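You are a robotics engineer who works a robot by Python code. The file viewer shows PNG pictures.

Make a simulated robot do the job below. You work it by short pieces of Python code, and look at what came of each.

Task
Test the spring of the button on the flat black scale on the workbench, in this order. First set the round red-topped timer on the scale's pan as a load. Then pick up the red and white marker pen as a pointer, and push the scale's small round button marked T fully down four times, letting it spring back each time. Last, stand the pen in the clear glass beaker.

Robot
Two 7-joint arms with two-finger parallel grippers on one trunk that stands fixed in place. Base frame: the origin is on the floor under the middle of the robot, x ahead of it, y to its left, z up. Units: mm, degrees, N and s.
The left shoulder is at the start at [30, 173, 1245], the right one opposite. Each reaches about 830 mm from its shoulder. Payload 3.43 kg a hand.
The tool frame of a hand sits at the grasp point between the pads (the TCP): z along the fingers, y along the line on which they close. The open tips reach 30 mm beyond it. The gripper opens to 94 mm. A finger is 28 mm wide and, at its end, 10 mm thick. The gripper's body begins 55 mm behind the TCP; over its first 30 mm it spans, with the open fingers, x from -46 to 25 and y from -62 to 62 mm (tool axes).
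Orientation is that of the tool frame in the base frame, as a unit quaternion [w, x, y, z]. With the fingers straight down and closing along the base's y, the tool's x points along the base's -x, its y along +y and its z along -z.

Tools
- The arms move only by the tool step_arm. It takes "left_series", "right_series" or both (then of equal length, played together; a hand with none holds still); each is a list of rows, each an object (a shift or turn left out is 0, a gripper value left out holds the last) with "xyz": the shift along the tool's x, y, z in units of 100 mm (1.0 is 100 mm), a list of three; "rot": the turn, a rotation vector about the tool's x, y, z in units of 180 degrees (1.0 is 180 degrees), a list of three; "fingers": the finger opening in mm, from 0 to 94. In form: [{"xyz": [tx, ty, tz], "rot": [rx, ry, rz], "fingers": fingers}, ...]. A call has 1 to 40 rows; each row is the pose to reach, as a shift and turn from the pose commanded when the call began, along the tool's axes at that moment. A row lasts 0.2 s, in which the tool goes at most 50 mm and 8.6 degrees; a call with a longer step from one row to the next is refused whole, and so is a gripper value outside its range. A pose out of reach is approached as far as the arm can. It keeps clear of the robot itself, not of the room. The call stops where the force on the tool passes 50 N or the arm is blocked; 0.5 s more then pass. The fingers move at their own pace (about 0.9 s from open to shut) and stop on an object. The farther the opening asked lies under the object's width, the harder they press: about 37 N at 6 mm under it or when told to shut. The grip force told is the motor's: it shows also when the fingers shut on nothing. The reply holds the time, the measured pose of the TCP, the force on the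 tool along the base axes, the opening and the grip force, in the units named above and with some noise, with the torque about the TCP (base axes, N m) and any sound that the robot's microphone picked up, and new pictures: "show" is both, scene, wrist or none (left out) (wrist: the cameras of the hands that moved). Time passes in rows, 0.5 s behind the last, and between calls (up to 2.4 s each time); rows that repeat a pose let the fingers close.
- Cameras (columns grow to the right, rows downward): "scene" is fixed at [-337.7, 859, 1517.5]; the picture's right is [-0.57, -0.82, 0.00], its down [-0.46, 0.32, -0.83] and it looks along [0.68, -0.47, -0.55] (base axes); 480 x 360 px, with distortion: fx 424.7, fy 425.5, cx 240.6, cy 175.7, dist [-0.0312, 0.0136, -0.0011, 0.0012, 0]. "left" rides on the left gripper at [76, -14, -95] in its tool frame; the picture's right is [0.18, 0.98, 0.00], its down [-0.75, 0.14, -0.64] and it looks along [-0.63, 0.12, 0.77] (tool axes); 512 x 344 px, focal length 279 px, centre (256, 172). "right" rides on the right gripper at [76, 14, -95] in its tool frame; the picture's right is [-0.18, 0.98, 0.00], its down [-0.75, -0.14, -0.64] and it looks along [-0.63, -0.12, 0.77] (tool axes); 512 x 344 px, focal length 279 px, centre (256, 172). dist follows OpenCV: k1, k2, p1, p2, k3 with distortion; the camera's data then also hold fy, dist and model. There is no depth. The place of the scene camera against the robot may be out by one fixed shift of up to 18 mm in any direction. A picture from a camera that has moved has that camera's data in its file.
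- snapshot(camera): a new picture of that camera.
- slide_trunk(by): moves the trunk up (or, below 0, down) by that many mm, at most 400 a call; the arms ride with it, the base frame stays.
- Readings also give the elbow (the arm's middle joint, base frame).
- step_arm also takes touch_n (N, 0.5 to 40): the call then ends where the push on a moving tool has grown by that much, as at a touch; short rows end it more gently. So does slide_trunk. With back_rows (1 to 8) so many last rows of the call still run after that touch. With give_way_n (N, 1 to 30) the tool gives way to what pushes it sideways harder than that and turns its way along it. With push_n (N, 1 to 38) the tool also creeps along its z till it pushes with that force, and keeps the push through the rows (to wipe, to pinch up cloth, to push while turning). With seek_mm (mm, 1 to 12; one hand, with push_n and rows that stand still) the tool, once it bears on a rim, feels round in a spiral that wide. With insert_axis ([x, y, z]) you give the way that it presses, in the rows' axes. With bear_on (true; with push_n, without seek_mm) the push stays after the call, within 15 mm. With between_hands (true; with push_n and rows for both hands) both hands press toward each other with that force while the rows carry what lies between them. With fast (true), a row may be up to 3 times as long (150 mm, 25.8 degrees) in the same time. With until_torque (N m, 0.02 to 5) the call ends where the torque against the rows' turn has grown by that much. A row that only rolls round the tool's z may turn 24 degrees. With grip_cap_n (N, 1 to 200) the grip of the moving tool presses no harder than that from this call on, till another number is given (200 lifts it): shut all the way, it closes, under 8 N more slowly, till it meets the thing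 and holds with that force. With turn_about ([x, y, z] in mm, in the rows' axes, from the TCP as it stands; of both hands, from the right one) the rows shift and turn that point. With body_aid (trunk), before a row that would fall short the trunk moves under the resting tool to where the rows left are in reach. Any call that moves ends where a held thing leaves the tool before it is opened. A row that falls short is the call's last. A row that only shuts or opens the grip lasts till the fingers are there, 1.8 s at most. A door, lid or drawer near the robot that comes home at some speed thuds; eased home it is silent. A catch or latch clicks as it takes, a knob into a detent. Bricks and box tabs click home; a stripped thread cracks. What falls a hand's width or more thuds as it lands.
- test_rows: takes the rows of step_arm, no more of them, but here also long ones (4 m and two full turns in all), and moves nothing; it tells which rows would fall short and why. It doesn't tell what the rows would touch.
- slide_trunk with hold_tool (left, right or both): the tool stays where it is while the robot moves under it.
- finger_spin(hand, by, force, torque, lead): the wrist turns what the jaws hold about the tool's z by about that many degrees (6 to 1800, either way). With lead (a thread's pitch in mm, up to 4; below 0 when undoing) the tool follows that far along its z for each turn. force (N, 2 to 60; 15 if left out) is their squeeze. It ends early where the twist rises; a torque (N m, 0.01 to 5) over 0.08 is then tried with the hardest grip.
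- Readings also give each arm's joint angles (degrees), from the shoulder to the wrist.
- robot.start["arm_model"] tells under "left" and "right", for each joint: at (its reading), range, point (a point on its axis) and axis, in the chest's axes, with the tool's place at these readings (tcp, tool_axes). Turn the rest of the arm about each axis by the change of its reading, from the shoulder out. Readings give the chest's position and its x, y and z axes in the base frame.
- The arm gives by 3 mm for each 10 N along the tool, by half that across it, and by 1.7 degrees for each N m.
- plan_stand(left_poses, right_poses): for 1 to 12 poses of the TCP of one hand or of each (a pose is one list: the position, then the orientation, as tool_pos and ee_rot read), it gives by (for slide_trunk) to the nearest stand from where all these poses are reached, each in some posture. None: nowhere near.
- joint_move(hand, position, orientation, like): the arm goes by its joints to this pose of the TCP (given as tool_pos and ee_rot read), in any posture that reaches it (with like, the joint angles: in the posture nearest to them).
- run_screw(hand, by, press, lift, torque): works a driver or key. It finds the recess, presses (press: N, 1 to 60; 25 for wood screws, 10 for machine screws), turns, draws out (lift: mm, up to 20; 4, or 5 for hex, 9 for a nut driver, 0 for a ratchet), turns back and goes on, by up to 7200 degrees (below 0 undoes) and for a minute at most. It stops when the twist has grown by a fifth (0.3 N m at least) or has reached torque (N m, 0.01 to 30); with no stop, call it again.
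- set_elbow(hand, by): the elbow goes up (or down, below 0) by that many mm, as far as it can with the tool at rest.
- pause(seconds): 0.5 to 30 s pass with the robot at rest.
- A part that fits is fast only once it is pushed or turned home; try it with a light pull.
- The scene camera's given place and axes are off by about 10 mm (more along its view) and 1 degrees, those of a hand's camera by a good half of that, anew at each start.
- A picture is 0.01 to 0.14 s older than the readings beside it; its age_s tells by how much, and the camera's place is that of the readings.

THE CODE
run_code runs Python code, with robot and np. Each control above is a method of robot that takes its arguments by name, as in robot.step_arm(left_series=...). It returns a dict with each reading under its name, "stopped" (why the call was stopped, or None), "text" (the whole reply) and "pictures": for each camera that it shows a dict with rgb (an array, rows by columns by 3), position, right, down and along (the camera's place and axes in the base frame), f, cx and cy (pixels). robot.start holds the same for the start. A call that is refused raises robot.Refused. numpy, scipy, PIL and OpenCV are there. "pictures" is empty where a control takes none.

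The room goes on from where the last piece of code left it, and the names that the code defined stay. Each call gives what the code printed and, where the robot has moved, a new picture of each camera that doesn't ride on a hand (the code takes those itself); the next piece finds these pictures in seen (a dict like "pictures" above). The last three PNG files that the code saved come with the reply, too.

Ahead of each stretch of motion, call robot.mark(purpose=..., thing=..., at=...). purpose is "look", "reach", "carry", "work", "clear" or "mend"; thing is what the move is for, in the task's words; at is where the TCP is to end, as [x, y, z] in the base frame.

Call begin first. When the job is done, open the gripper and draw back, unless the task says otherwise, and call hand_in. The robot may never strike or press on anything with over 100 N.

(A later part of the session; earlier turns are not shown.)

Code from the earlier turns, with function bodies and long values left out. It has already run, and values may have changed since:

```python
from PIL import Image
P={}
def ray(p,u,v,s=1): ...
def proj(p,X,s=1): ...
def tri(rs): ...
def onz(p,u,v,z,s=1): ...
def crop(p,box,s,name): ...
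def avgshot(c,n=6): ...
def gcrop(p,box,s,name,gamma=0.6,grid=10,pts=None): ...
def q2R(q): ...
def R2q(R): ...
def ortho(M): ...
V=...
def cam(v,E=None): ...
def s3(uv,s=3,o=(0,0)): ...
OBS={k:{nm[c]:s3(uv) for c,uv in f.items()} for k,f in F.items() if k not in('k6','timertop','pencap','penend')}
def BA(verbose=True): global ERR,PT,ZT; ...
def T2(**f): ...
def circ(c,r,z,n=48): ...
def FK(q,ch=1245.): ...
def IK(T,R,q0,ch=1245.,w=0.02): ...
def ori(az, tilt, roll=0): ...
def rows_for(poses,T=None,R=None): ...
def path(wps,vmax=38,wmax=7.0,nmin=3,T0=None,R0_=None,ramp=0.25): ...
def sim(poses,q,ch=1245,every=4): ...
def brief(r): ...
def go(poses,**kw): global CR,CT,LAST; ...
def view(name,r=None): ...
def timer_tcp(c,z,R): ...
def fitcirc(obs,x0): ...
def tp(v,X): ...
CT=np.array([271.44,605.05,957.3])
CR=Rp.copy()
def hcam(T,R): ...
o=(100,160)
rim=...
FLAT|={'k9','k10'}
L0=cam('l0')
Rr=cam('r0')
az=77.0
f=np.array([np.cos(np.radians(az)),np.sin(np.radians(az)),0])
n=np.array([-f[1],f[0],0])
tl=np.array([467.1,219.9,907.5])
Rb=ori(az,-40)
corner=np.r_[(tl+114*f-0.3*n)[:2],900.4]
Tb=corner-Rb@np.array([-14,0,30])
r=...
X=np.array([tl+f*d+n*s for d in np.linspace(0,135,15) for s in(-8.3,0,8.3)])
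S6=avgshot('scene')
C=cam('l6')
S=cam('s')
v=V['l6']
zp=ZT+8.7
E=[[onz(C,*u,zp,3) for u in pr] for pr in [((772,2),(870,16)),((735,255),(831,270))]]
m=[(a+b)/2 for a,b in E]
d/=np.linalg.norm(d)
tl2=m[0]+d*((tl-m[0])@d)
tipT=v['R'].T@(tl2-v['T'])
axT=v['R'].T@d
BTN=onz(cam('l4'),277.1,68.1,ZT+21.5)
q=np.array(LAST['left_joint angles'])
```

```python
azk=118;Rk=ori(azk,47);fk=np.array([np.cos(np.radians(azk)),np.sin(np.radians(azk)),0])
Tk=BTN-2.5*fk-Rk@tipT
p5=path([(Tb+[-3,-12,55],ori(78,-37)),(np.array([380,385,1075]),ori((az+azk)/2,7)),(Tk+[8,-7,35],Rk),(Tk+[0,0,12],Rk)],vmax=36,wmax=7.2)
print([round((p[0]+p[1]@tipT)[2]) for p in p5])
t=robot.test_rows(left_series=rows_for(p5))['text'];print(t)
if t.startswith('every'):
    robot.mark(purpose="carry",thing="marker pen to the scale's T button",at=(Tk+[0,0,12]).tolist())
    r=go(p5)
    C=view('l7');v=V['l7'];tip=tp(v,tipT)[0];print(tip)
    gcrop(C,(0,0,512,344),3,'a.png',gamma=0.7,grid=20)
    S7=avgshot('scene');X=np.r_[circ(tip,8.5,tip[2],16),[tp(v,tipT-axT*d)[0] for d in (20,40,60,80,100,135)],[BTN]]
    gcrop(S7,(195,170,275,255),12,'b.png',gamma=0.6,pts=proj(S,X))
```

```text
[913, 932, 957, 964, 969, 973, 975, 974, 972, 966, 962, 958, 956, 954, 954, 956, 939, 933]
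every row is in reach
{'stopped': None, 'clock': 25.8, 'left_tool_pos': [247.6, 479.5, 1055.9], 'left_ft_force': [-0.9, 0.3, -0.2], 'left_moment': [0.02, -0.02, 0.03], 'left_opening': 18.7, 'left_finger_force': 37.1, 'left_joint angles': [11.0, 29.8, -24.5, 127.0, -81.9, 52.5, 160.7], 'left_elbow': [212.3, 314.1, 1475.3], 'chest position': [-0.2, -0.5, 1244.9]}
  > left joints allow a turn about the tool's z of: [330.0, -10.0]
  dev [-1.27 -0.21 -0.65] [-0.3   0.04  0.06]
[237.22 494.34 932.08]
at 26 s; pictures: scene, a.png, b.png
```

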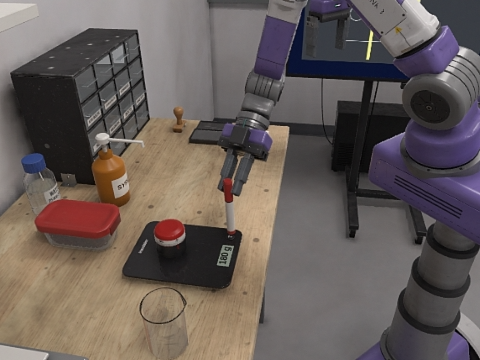

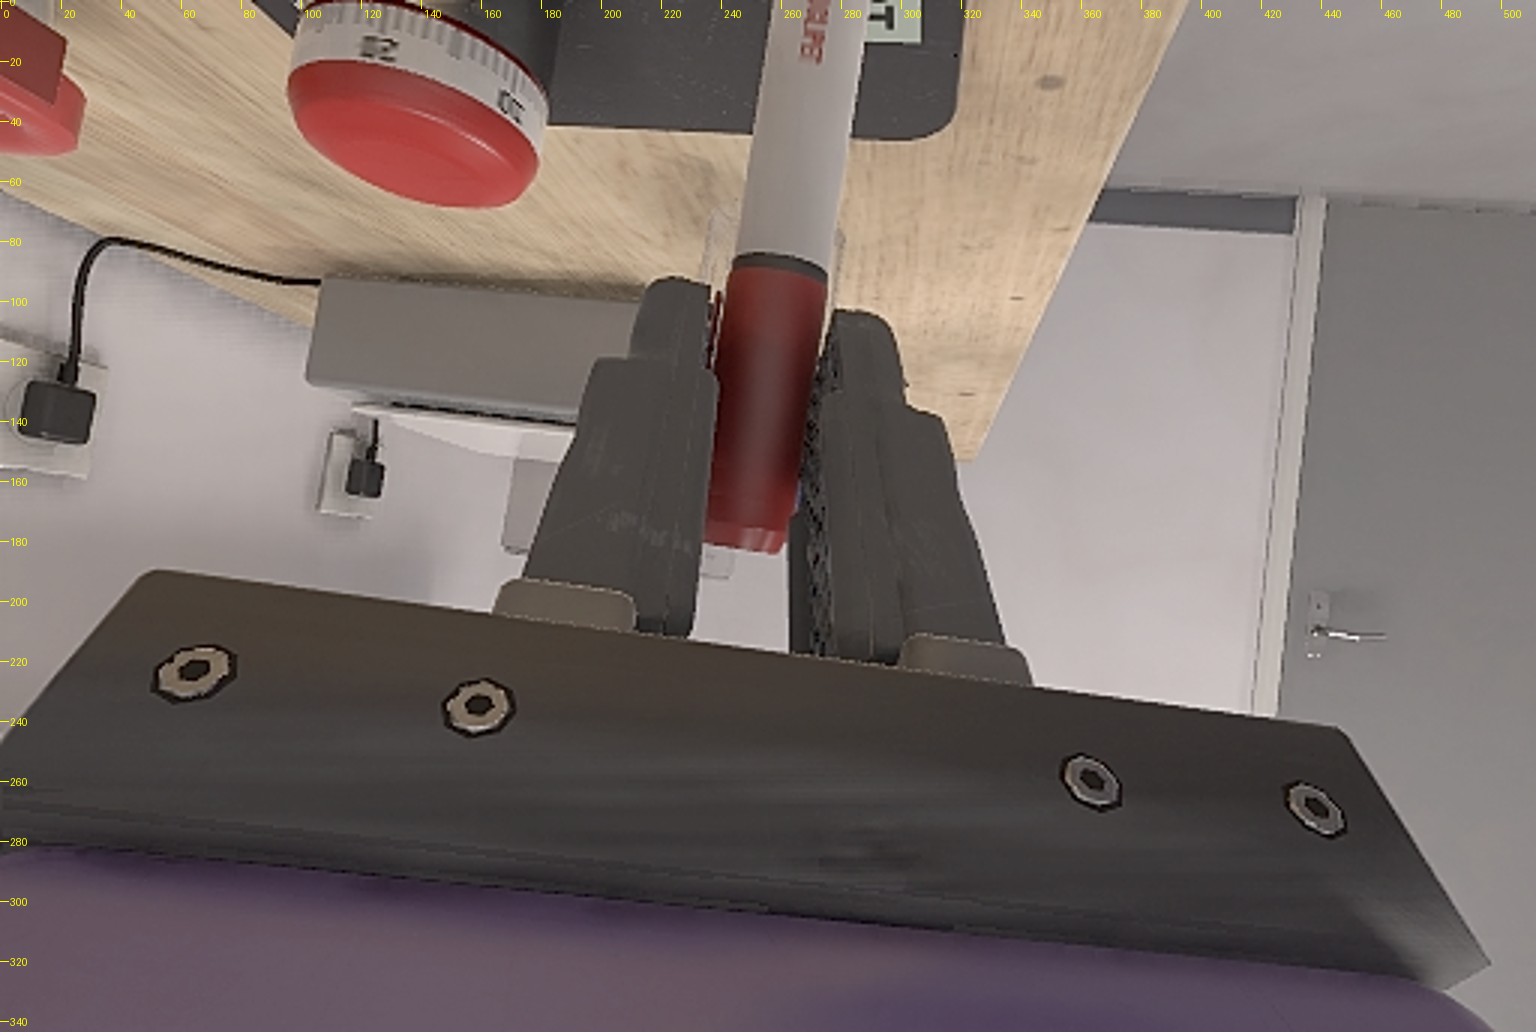

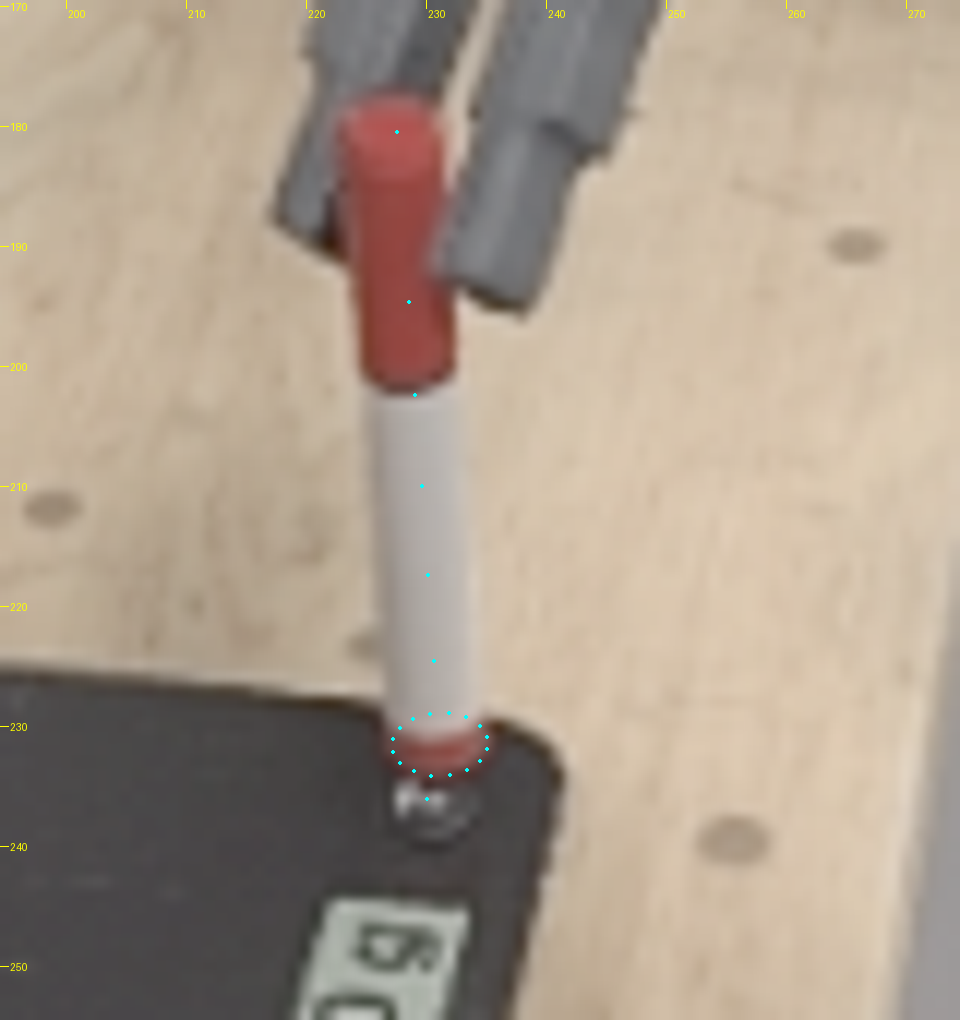

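```python
robot.mark(purpose="work",thing="scale's T button, push 1 of 4",at=(Tk-[0,0,3.5]).tolist())
LOG=[];IM=[]
def rec(h,r):
    tip=np.array(r['left_tool_pos'])+q2R(r['left_ee_rot'])@tipT
    LOG.append((h,r['left_ft_force'][2],r['left_tool_pos'][2],tip[2]));IM.append(avgshot('scene',4))
def strip(ims,name,box=(208,215,248,272),s=7):
    a=np.hstack([p['rgb'][box[1]:box[3],box[0]:box[2]] for p in ims]);a=(255*(a/255.)**0.6).astype(np.uint8)
    Image.fromarray(a).resize((a.shape[1]*s,a.shape[0]*s),Image.BICUBIC).save(name)
h=-0.5
r=go([(Tk+[0,0,z],Rk) for z in (8,4,1.5,h)],touch_n=14);rec(h,r)
while not r['stopped'] and r['left_ft_force'][2]<7.5 and h>-6.4:
    h-=1;r=go([(Tk+[0,0,h],Rk)]);rec(h,r)
print(np.array(LOG));strip(IM,'a.png',s=6)
C=view('l8');gcrop(C,(150,0,400,220),4,'b.png',gamma=0.7,grid=20)
```

```text
{'stopped': None, 'clock': 26.9, 'left_tool_pos': [248.2, 479.8, 1045.0], 'left_ft_force': [0.3, -0.3, 0.3], 'left_moment': [0.01, 0.01, 0.01], 'left_opening': 18.7, 'left_finger_force': 36.6, 'left_joint angles': [11.5, 32.1, -24.5, 126.5, -82.8, 51.5, 162.6], 'left_elbow': [220.4, 308.2, 1466.2], 'chest position': [0.0, -0.4, 1244.9]}
  > left joints allow a turn about the tool's z of: [330.0, -10.0]
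  dev [-0.67  0.09  0.95] [-0.19  0.02 -0.03]
{'stopped': None, 'clock': 27.3, 'left_tool_pos': [250.5, 479.0, 1043.4], 'left_ft_force': [0.0, -0.4, 0.9], 'left_moment': [-0.01, 0.06, -0.02], 'left_opening': 18.7, 'left_finger_force': 36.8, 'left_joint angles': [11.6, 32.3, -24.5, 126.4, -82.9, 51.4, 162.7], 'left_elbow': [223.0, 314.9, 1463.3], 'chest position': [-0.1, -0.6, 1244.9]}
  > left joints allow a turn about the tool's z of: [330.0, -10.0]
  dev [ 1.63 -0.71  0.35] [-0.23  0.17  0.03]
{'stopped': None, 'clock': 28.0, 'left_tool_pos': [249.5, 478.7, 1043.5], 'left_ft_force': [0.5, -0.3, 1.4], 'left_moment': [0.04, -0.01, -0.01], 'left_opening': 18.7, 'left_finger_force': 36.9, 'left_joint angles': [11.6, 32.6, -24.5, 126.4, -83.0, 51.4, 163.0], 'left_elbow': [224.8, 310.1, 1466.8], 'chest position': [-0.2, -0.6, 1244.9], 'heard': 'click'}
  > left joints allow a turn about the tool's z of: [330.0, -10.0]
  > heard: click
  dev [ 0.63 -1.01  1.45] [-0.14  0.11 -0.01]
{'stopped': None, 'clock': 28.7, 'left_tool_pos': [249.5, 478.2, 1043.0], 'left_ft_force': [-1.3, -0.5, 3.0], 'left_moment': [0.01, 0.11, 0.02], 'left_opening': 18.7, 'left_finger_force': 36.6, 'left_joint angles': [11.5, 32.8, -24.5, 126.4, -83.2, 51.5, 163.4], 'left_elbow': [223.7, 309.1, 1462.8], 'chest position': [-0.3, -0.9, 1244.9]}
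  > left joints allow a turn about the tool's z of: [330.0, -10.0]
  dev [ 0.63 -1.51  1.95] [-0.    0.15  0.2 ]
{'stopped': None, 'clock': 29.0, 'left_tool_pos': [249.4, 478.3, 1043.0], 'left_ft_force': [0.2, -1.1, 6.7], 'left_moment': [-0.07, 0.04, 0.06], 'left_opening': 18.7, 'left_finger_force': 36.9, 'left_joint angles': [11.5, 32.8, -24.6, 126.4, -83.2, 51.5, 163.5], 'left_elbow': [223.7, 309.1, 1462.8], 'chest position': [-0.5, -0.7, 1244.8]}
  > left joints allow a turn about the tool's z of: [330.0, -10.0]
  dev [ 0.53 -1.41  2.95] [-0.    0.15  0.2 ]
{'stopped': None, 'clock': 29.4, 'left_tool_pos': [249.9, 479.0, 1042.2], 'left_ft_force': [0.5, -1.4, 10.3], 'left_moment': [0.01, 0.07, 0.01], 'left_opening': 18.7, 'left_finger_force': 36.7, 'left_joint angles': [11.5, 32.8, -24.6, 126.4, -83.2, 51.4, 163.5], 'left_elbow': [223.7, 309.1, 1462.8], 'chest position': [-0.5, -0.9, 1244.8]}
  > left joints allow a turn about the tool's z of: [330.0, -10.0]
  dev [ 1.03 -0.71  3.15] [0.09 0.1  0.16]
[[  -0.5     0.3  1045.    921.21]
 [  -1.5     0.9  1043.4   919.63]
 [  -2.5     1.4  1043.5   919.74]
 [  -3.5     3.   1043.    919.28]
 [  -4.5     6.7  1043.    919.28]
 [  -5.5    10.3  1042.2   918.5 ]]
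at 29 s; pictures: scene, a.png, b.png
```

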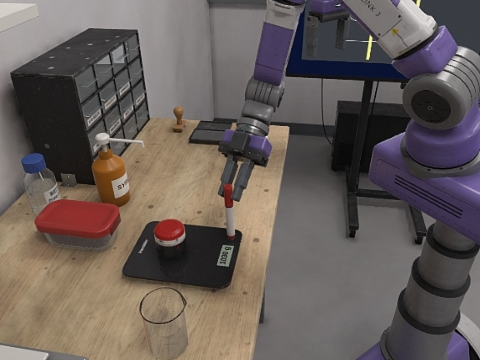

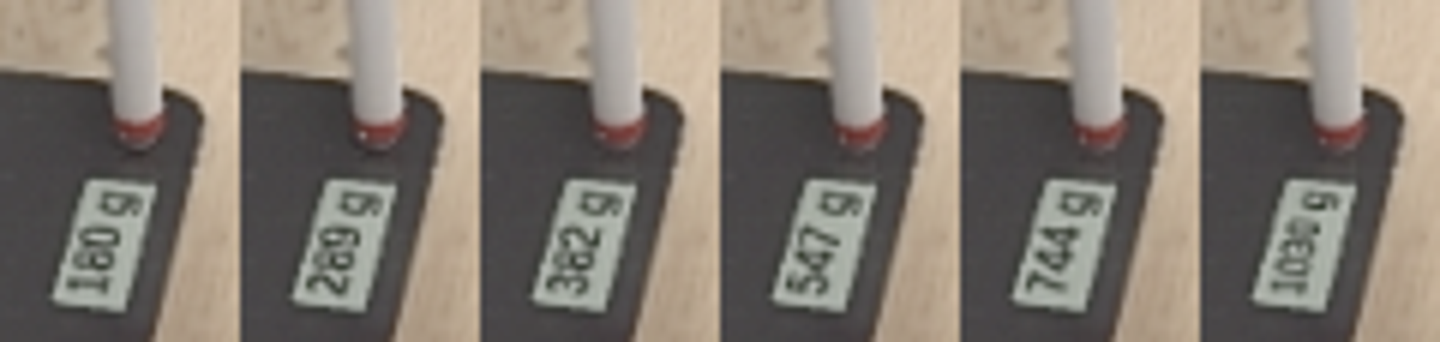

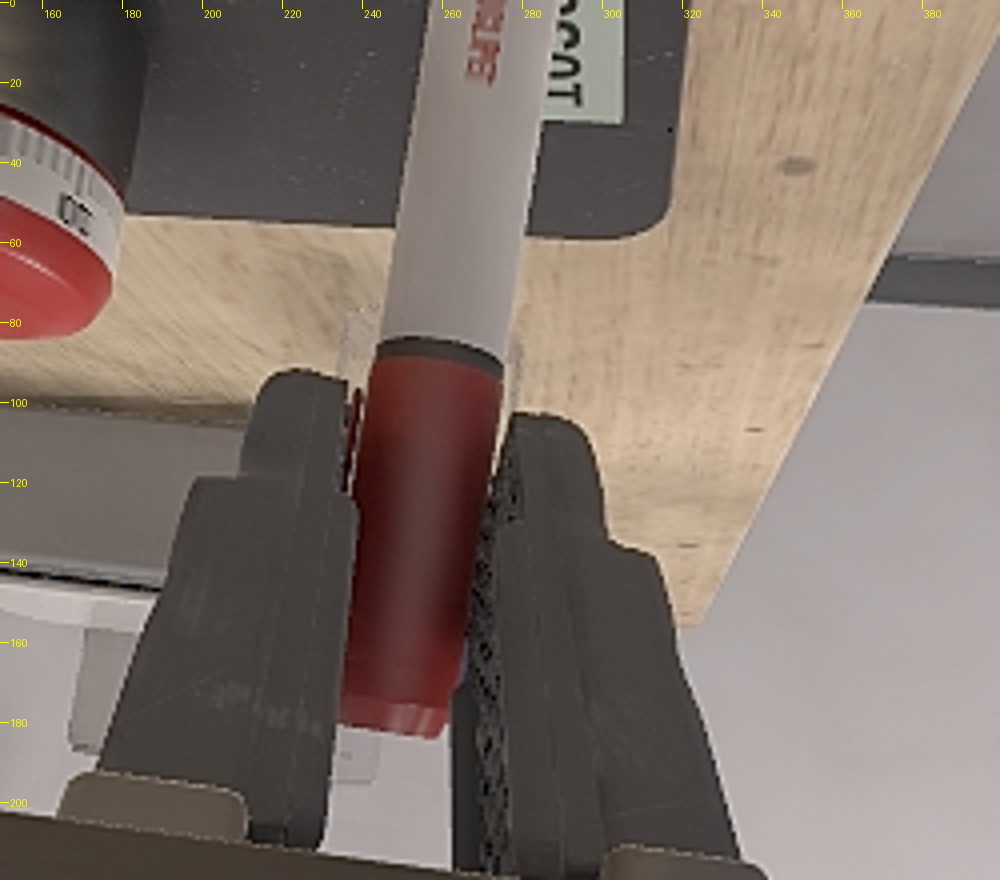

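```python
r=go([(Tk+[0,0,z],Rk) for z in (0,6,9)])
IM=[avgshot('scene',4)]
strip([S7]+IM,'a.png',s=14)
```

```text
{'stopped': None, 'clock': 30.3, 'left_tool_pos': [248.9, 479.5, 1052.5], 'left_ft_force': [-0.5, -0.9, 0.5], 'left_moment': [0.03, 0.02, 0.03], 'left_opening': 18.6, 'left_finger_force': 37.4, 'left_joint angles': [10.9, 30.7, -24.7, 126.9, -82.5, 52.2, 161.8], 'left_elbow': [213.8, 310.0, 1470.6], 'chest position': [-0.3, 0.7, 1244.4]}
  > left joints allow a turn about the tool's z of: [330.0, -10.0]
  dev [ 0.03 -0.21 -1.05] [-0.06 -0.06  0.02]
at 30 s; pictures: scene, a.png
```

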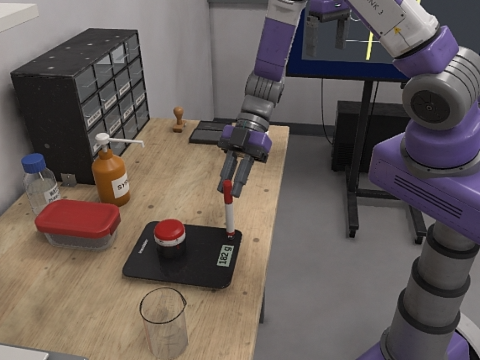

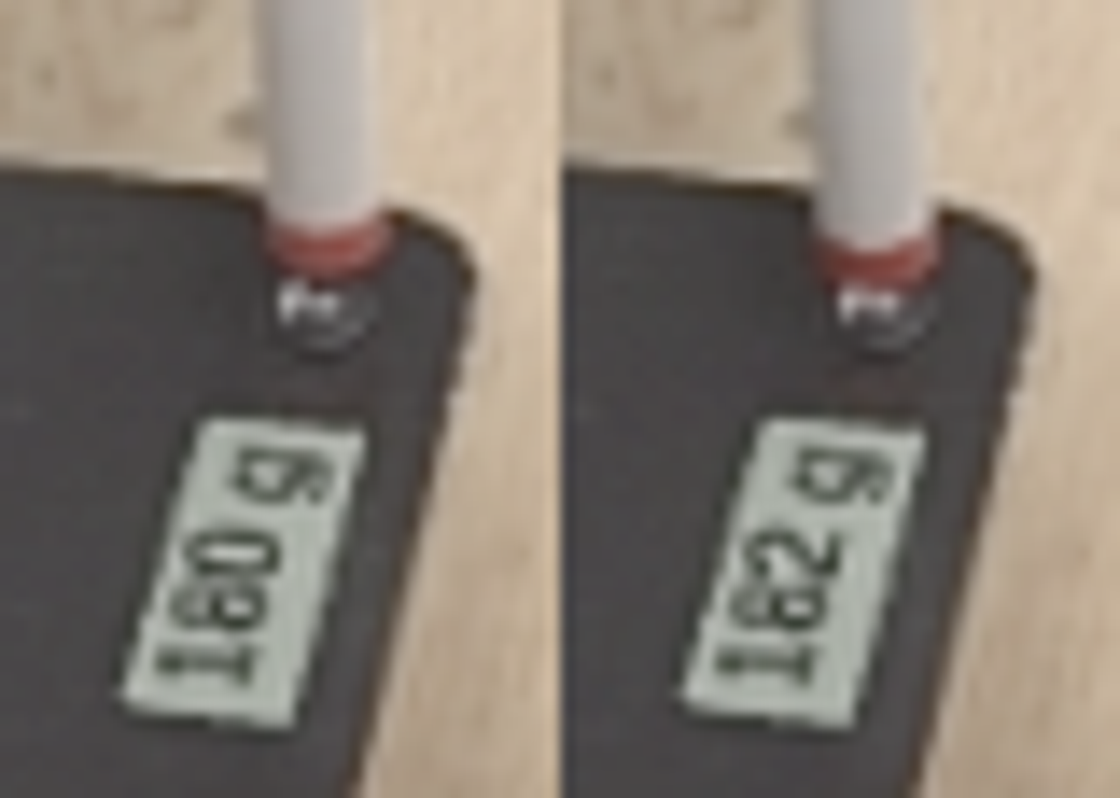

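```python
IM=[avgshot('scene',2)]
r=robot.pause(seconds=0.8);brief(r)
IM.append(avgshot('scene',4))
strip(IM,'a.png',s=12)
```

```text
{'stopped': None, 'clock': 31.1, 'left_tool_pos': [249.2, 479.2, 1052.8], 'left_ft_force': [-0.4, 0.6, 0.2], 'left_moment': [-0.04, 0.02, -0.02], 'left_opening': 18.6, 'left_finger_force': 37.4, 'left_joint angles': [10.9, 30.7, -24.7, 126.9, -82.4, 52.2, 161.8], 'left_elbow': [213.8, 310.0, 1470.6], 'chest position': [-0.3, 0.5, 1244.5]}
at 31 s; pictures: scene, a.png
```

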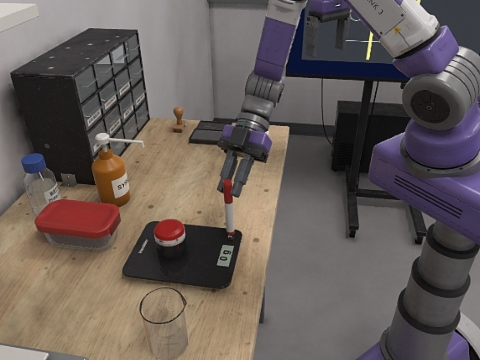

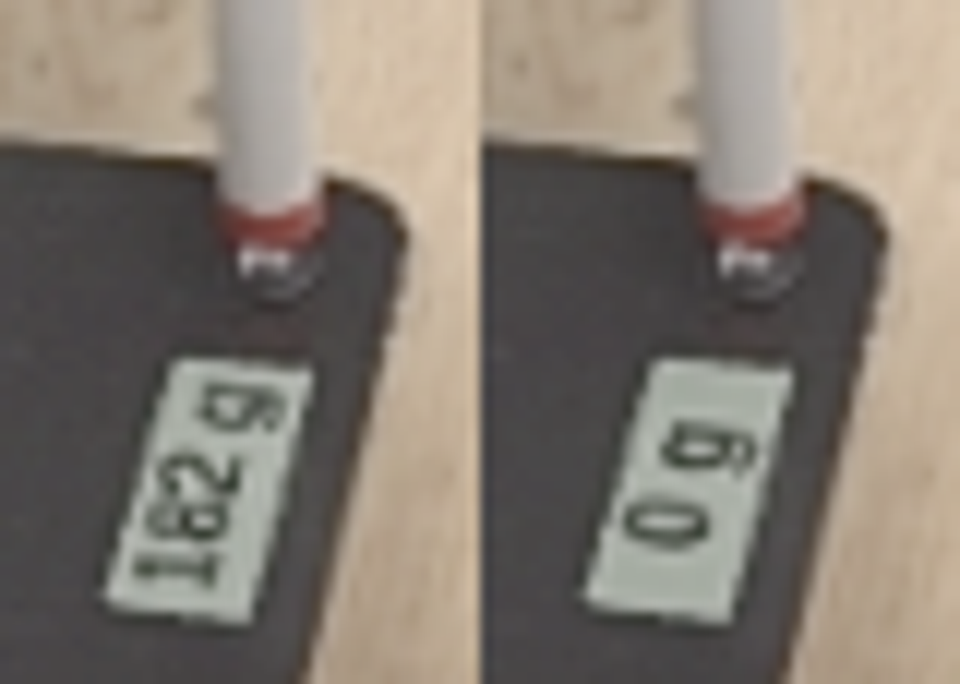

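```python
IM=[];NP=1
for k in (2,3,4):
    robot.mark(purpose="work",thing=f"scale's T button, push {k} of 4",at=(Tk-[0,0,5.3]).tolist())
    r=go([(Tk+[0,0,z],Rk) for z in (4,0,-3,-5.3)]);IM.append(avgshot('scene',3))
    ok=(not r['stopped']) and r['left_ft_force'][2]>5 and 'click' in str(r.get('heard'))
    r=go([(Tk+[0,0,z],Rk) for z in (0,6,9)]);IM.append(avgshot('scene',3))
    print('PUSH',k,ok);NP=k
    if not ok or abs(r['left_ft_force'][2])>1.5: break
strip(IM,'a.png',s=6)
C=view('l9');gcrop(C,(150,0,400,220),4,'b.png',gamma=0.7,grid=20)
```

```text
{'stopped': None, 'clock': 32.1, 'left_tool_pos': [248.1, 479.1, 1041.6], 'left_ft_force': [0.7, -0.8, 8.5], 'left_moment': [0.08, 0.04, -0.02], 'left_opening': 18.6, 'left_finger_force': 36.5, 'left_joint angles': [11.4, 33.0, -24.8, 126.4, -83.5, 51.5, 164.0], 'left_elbow': [224.5, 311.8, 1462.6], 'chest position': [-1.2, -0.8, 1245.1], 'heard': 'click'}
  > left joints allow a turn about the tool's z of: [330.0, -10.0]
  > heard: click
  dev [-0.77 -0.61  2.35] [0.4  0.04 0.28]
{'stopped': None, 'clock': 33.0, 'left_tool_pos': [249.4, 479.8, 1054.2], 'left_ft_force': [0.0, 0.1, 0.1], 'left_moment': [-0.02, -0.02, 0.02], 'left_opening': 18.6, 'left_finger_force': 36.8, 'left_joint angles': [10.8, 30.7, -24.8, 126.8, -82.3, 52.2, 161.6], 'left_elbow': [215.8, 311.9, 1471.6], 'chest position': [0.2, 1.1, 1244.0]}
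  > left joints allow a turn about the tool's z of: [330.0, -10.0]
  dev [0.53 0.09 0.65] [ 0.08 -0.02  0.01]
PUSH 2 True
{'stopped': None, 'clock': 34.2, 'left_tool_pos': [248.8, 479.0, 1041.7], 'left_ft_force': [-0.1, 0.1, 7.4], 'left_moment': [0.14, 0.07, 0.01], 'left_opening': 18.6, 'left_finger_force': 36.9, 'left_joint angles': [11.3, 33.2, -24.9, 126.3, -83.4, 51.6, 164.0], 'left_elbow': [226.9, 308.3, 1461.5], 'chest position': [-0.2, 0.3, 1244.2], 'heard': 'click'}
  > left joints allow a turn about the tool's z of: [330.0, -10.0]
  > heard: click
  dev [-0.07 -0.71  2.45] [0.41 0.15 0.22]
{'stopped': None, 'clock': 35.1, 'left_tool_pos': [249.4, 480.4, 1053.8], 'left_ft_force': [1.2, 0.6, -1.3], 'left_moment': [0.0, -0.04, 0.01], 'left_opening': 18.6, 'left_finger_force': 36.4, 'left_joint angles': [10.7, 30.7, -25.0, 126.9, -82.4, 52.0, 161.7], 'left_elbow': [217.1, 309.4, 1471.1], 'chest position': [-0.0, -0.6, 1243.5]}
  > left joints allow a turn about the tool's z of: [330.0, -10.0]
  dev [0.53 0.69 0.25] [-0.14 -0.19  0.05]
PUSH 3 True
{'stopped': None, 'clock': 36.2, 'left_tool_pos': [248.3, 479.1, 1042.4], 'left_ft_force': [0.4, -0.2, 8.1], 'left_moment': [0.14, 0.12, 0.01], 'left_opening': 18.6, 'left_finger_force': 36.7, 'left_joint angles': [12.5, 32.8, -23.4, 126.4, -84.0, 52.2, 164.2], 'left_elbow': [224.9, 314.6, 1462.8], 'chest position': [-0.2, -0.6, 1244.2], 'heard': 'click'}
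  > left joints allow a turn about the tool's z of: [330.0, -10.0]
  > heard: click
  dev [-0.57 -0.61  3.15] [0.36 0.06 0.19]
{'stopped': None, 'clock': 37.0, 'left_tool_pos': [248.3, 480.5, 1053.2], 'left_ft_force': [-0.4, -0.8, -0.5], 'left_moment': [-0.03, 0.0, 0.0], 'left_opening': 18.6, 'left_finger_force': 36.5, 'left_joint angles': [11.9, 30.4, -23.5, 127.0, -82.7, 52.9, 161.8], 'left_elbow': [213.0, 311.8, 1472.7], 'chest position': [0.1, 0.8, 1245.8]}
  > left joints allow a turn about the tool's z of: [330.0, -10.0]
  dev [-0.57  0.79 -0.35] [-0.09 -0.1   0.07]
PUSH 4 True
at 37 s; pictures: scene, a.png, b.png
```

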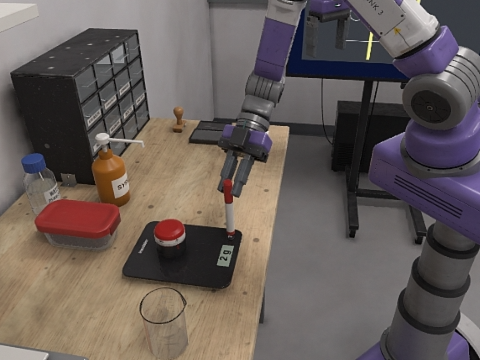

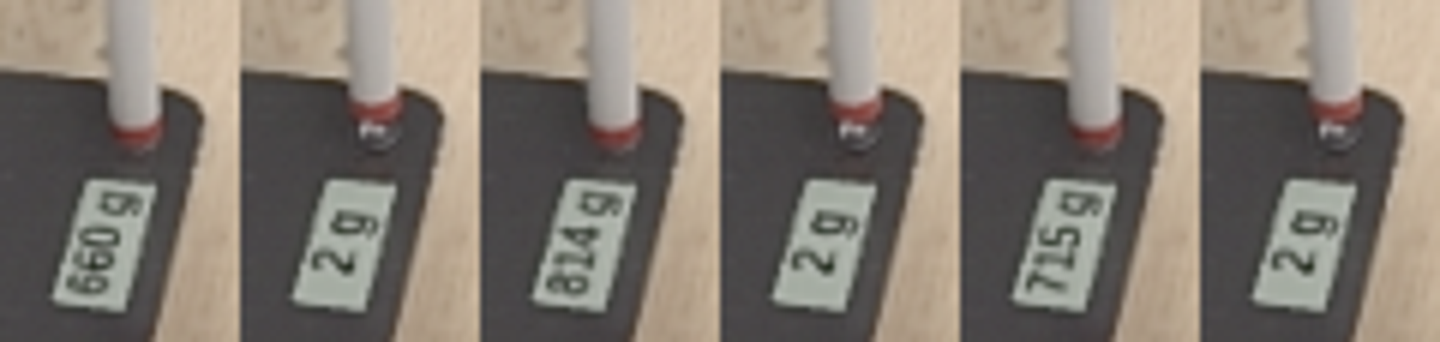

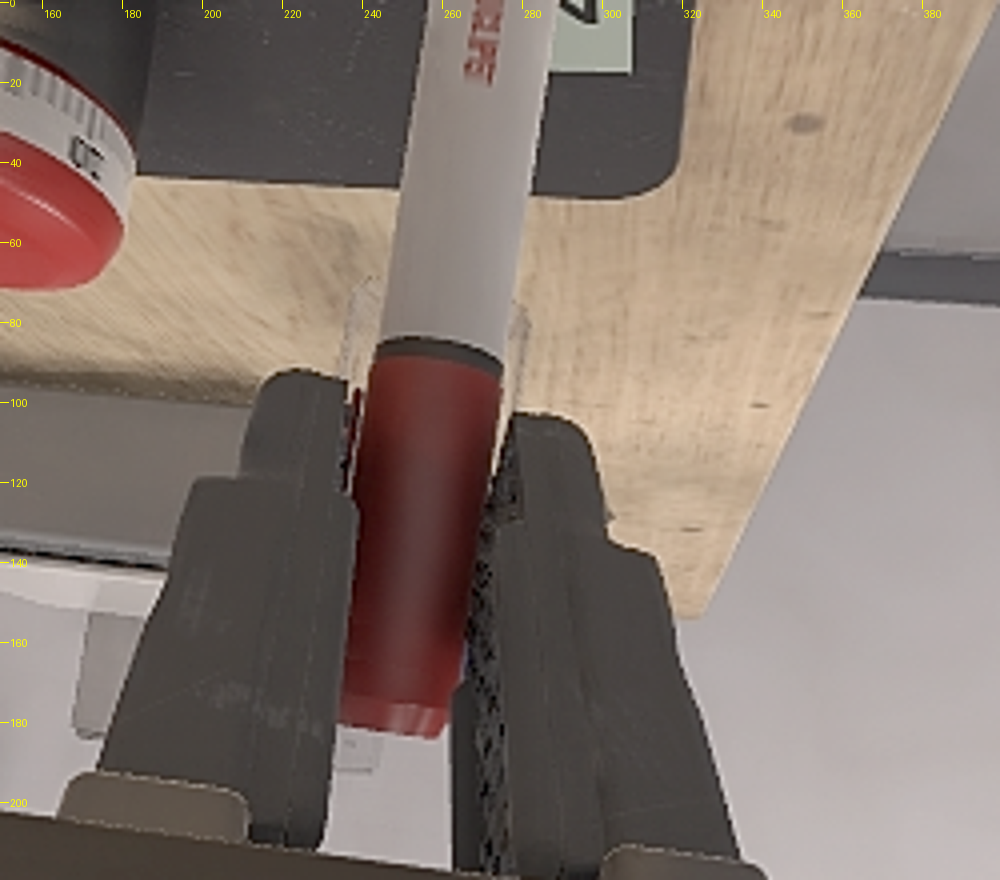

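```python
BK=np.array([97.5,719.3]);print(proj(cam('l7'),circ(BK,33,900,12)).round().T)
azz=124;fz=np.array([np.cos(np.radians(azz)),np.sin(np.radians(azz)),0])
Rz=ori(azz,np.degrees(np.arctan2(axT[0],axT[2])));print(Rz@axT)
Tz=np.r_[BK,902.]+4*fz-Rz@(tipT*[1,0,1])
p6=path([(CT+[-10,14,55],Rk),((CT+Tz)/2+[0,0,105],ori(121,49)),(Tz-22*fz+[0,0,128],Rz),(Tz+[0,0,95],Rz),(Tz+[0,0,12],Rz)],vmax=34)
print(np.array([(p[0]+p[1]@tipT) for p in p6]).round())
t=robot.test_rows(left_series=rows_for(p6+[(Tz-[0,0,4],Rz),(Tz-100*Rz[:,2]+[0,0,30],Rz)]))['text'];print(t)
if t.startswith('every'):
    robot.mark(purpose="carry",thing="marker pen into the clear glass beaker",at=Tz.tolist())
    r=go(p6)
    C=view('l10');v=V['l10'];tip=tp(v,tipT)[0];print(tip)
    X=np.r_[circ(BK,34.9,993.4),circ(BK,33,900)]
    gcrop(C,(0,0,512,344),3,'a.png',gamma=0.8,grid=20,pts=proj(C,X))
    gcrop(avgshot('scene'),(110,230,230,360),8,'b.png',gamma=0.8,pts=proj(S,np.r_[X,[tip]]))
```

```text
[[240. 237. 239. 247. 257. 267. 276. 281. 280. 273. 261. 249.]
 [ 67.  71.  76.  81.  83.  84.  83.  79.  74.  69.  65.  65.]]
[ 0.  0. -1.]
[[ 238.  496.  936.]
 [ 236.  499.  956.]
 [ 228.  510.  985.]
 [ 212.  535. 1002.]
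 [ 195.  562. 1011.]
 [ 178.  591. 1018.]
 [ 160.  619. 1022.]
 [ 142.  647. 1026.]
 [ 124.  675. 1029.]
 [ 106.  703. 1030.]
 [  95.  720. 1006.]
 [  94.  722.  973.]
 [  94.  722.  940.]
 [  94.  722.  921.]
 [  94.  722.  914.]]
every row is in reach
{'stopped': None, 'clock': 40.5, 'left_tool_pos': [108.4, 701.6, 1035.9], 'left_ft_force': [0.1, -0.2, -0.6], 'left_moment': [0.0, -0.02, -0.01], 'left_opening': 18.6, 'left_finger_force': 37.3, 'left_joint angles': [38.4, 38.1, -39.0, 104.1, -92.7, 28.3, 149.4], 'left_elbow': [188.8, 401.8, 1414.7], 'chest position': [0.2, 0.8, 1245.8]}
  > left joints allow a turn about the tool's z of: [320.0, -20.0]
  dev [-0.89 -0.22 -0.68] [ 0.24  0.1  -0.04]
[ 92.68 721.91 913.43]
at 40 s; pictures: scene, a.png, b.png
```

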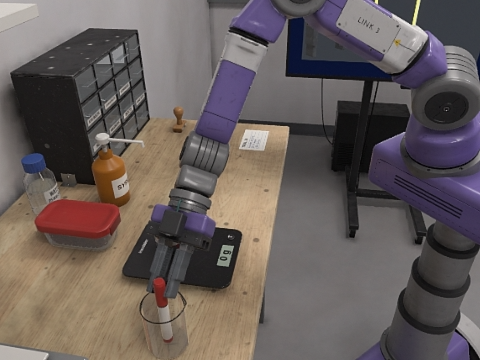

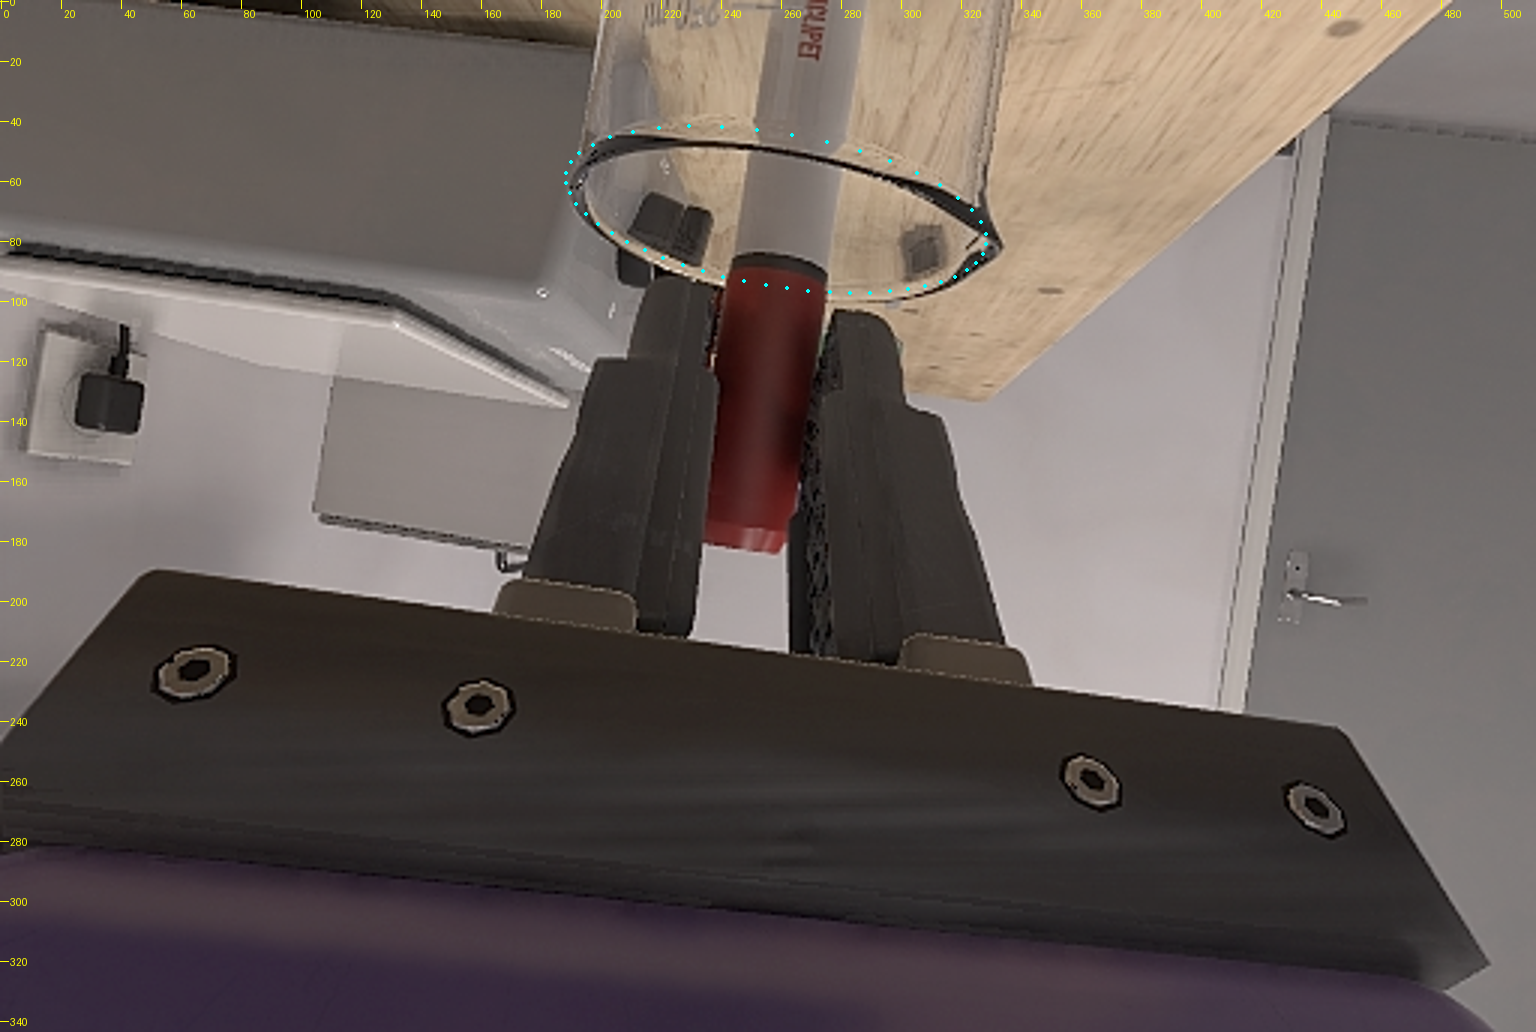

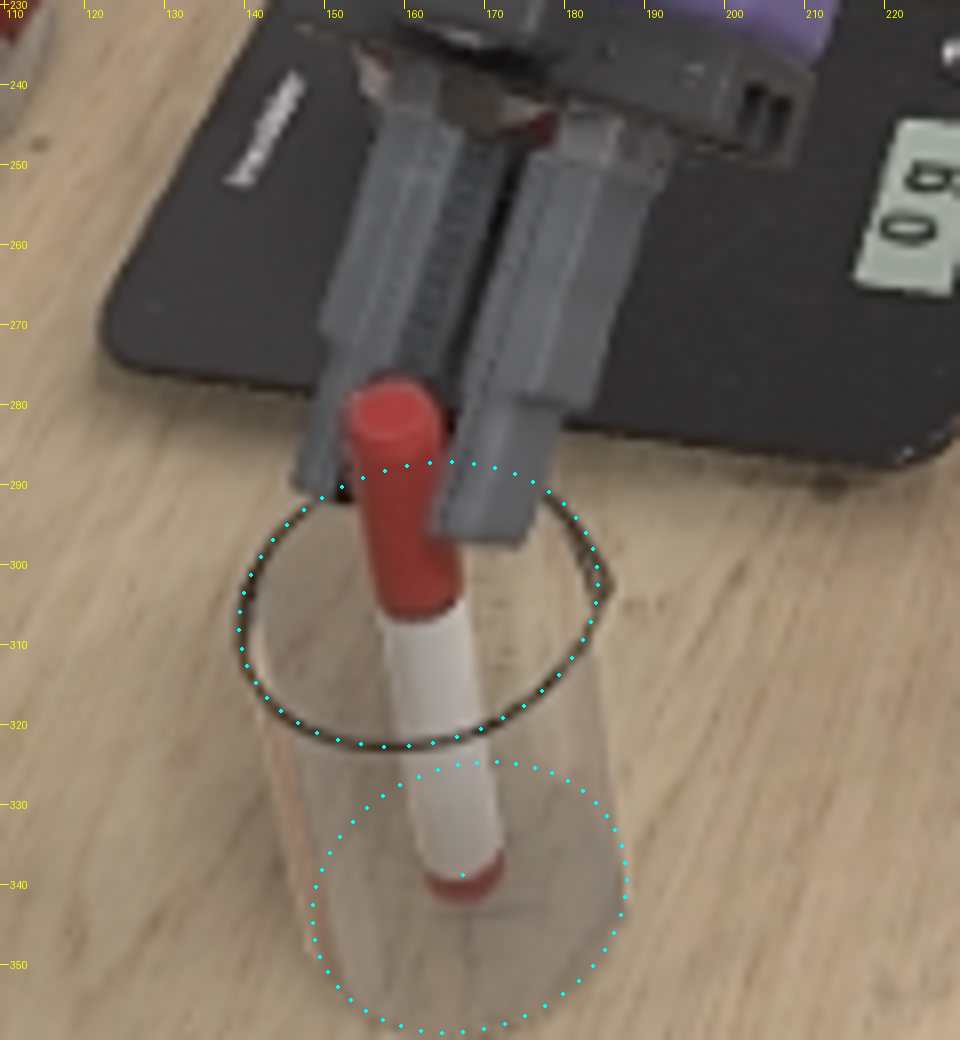

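```python
r=go([(Tz+[0,0,h],Rz) for h in (8.5,5.5,3.5,2.2,1.2,0.4,-0.4,-1.2,-2,-2.8)],touch_n=2)
v=dict(T=np.array(r['left_tool_pos']),R=q2R(r['left_ee_rot']));print(tp(v,tipT),Tz)
C=view('l11');gcrop(C,(130,0,400,200),4,'a.png',gamma=0.8,grid=20)
gcrop(avgshot('scene'),(110,230,230,360),7,'b.png',gamma=0.8)
```

```text
{'stopped': "stopped in row 7 (left hand): the force on the tool changed by as much as was asked; the commanded pose now lies on the row's line, as far along as the tool got", 'clock': 42.3, 'left_tool_pos': [109.8, 701.2, 1026.7], 'left_ft_force': [0.1, 0.5, 0.4], 'left_moment': [-0.02, -0.02, -0.02], 'left_opening': 18.6, 'left_finger_force': 36.8, 'left_joint angles': [38.9, 39.8, -38.8, 103.5, -93.7, 27.9, 151.2], 'left_elbow': [190.1, 400.3, 1407.4], 'chest position': [0.1, 0.6, 1245.8]}
  > left joints allow a turn about the tool's z of: [320.0, -20.0]
  > stopped in row 7 (left hand): the force on the tool changed by as much as was asked; the commanded pose now lies on the row's line, as far along as the tool got
  dev [ 0.51 -0.62  4.92] [ 0.24  0.1  -0.04]
[[ 94.08 721.51 904.23]] [ 109.29  701.82 1024.58]
at 42 s; pictures: scene, a.png, b.png
```

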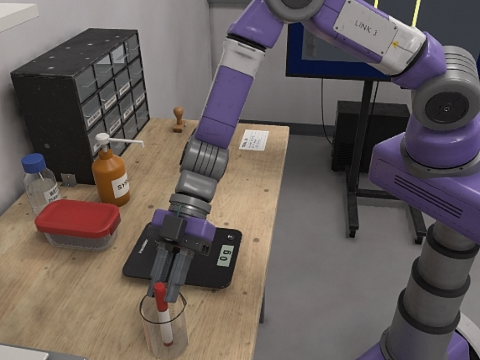

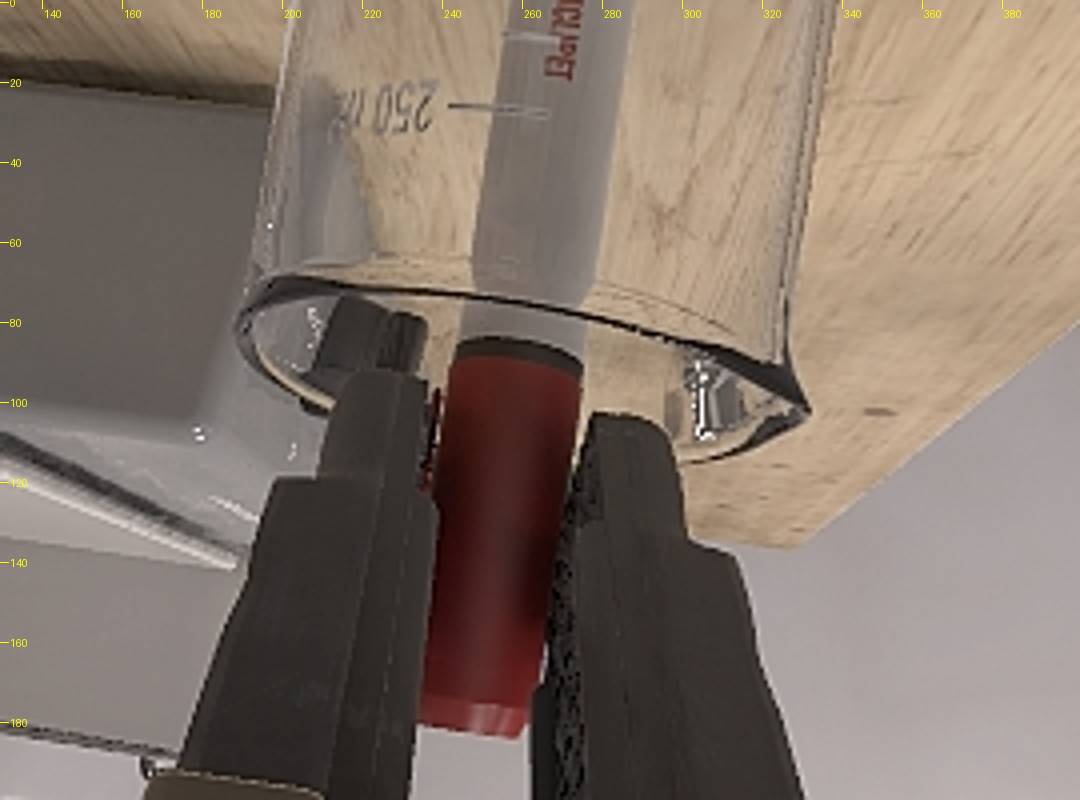

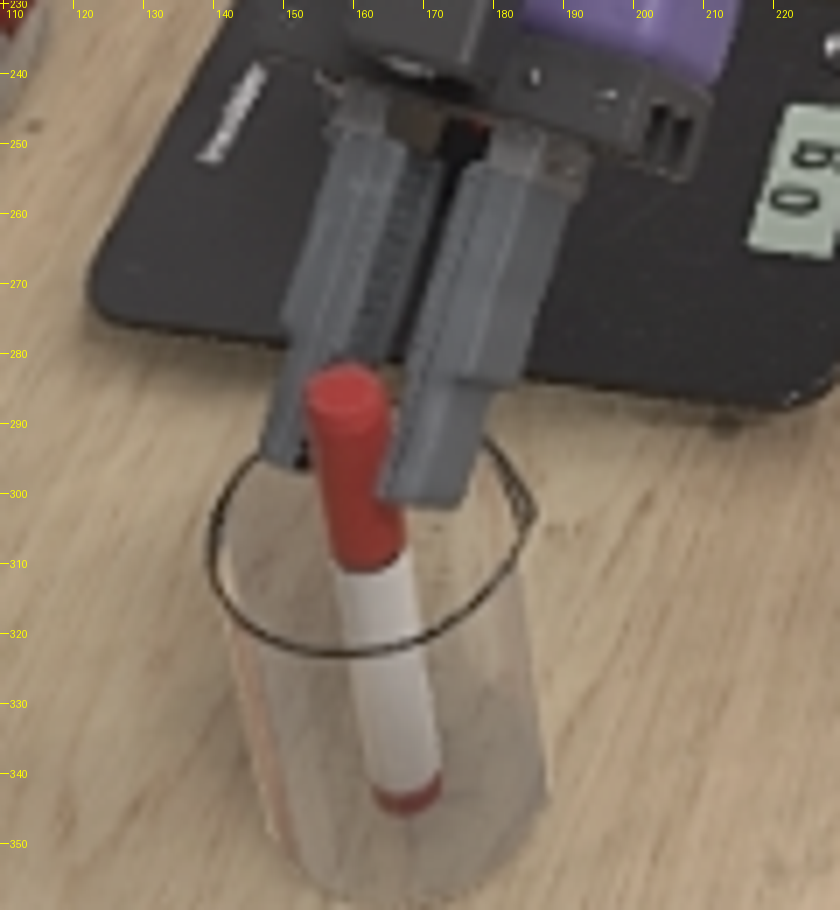

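```python
CT=np.array([Tz[0],Tz[1],1026.3]);CR=Rz.copy()
Te=CT-95*fz+[0,0,125];Re=ori(120,42)
robot.mark(purpose="clear",thing="marker pen in the beaker",at=Te.tolist())
pp=path([(CT-30*fz+[0,0,38],Rz),(Te,Re)],vmax=30)
p7=[(CT.copy(),Rz,33)]+[(a,b,33 if i<3 else 94) for i,(a,b) in enumerate(pp)]
r=go(p7)
C=view('l12');gcrop(C,(0,0,512,344),2,'a.png',gamma=0.8,grid=0)
SF=avgshot('scene');gcrop(SF,(0,0,480,360),3,'b.png',gamma=0.9,grid=0)
d=np.abs(SF['rgb'].astype(int)-P['scene']['rgb'].astype(int)).max(2)
Image.fromarray(np.clip(d*4,0,255).astype(np.uint8)).resize((960,720)).save('c.png')
```

```text
{'stopped': None, 'clock': 45.0, 'left_tool_pos': [163.2, 623.7, 1152.3], 'left_ft_force': [-0.4, -0.2, -0.3], 'left_moment': [-0.01, -0.01, 0.01], 'left_opening': 93.7, 'left_finger_force': 0.1, 'left_joint angles': [24.5, 11.6, -34.6, 115.4, -74.4, 41.7, 121.5], 'left_elbow': [108.0, 333.2, 1515.4], 'chest position': [0.1, 0.7, 1245.8]}
  > left joints allow a turn about the tool's z of: [290.0, -50.0]
  dev [0.78 0.64 1.  ] [ 0.11  0.04 -0.06]
at 45 s; pictures: scene, a.png, b.png, c.png
```

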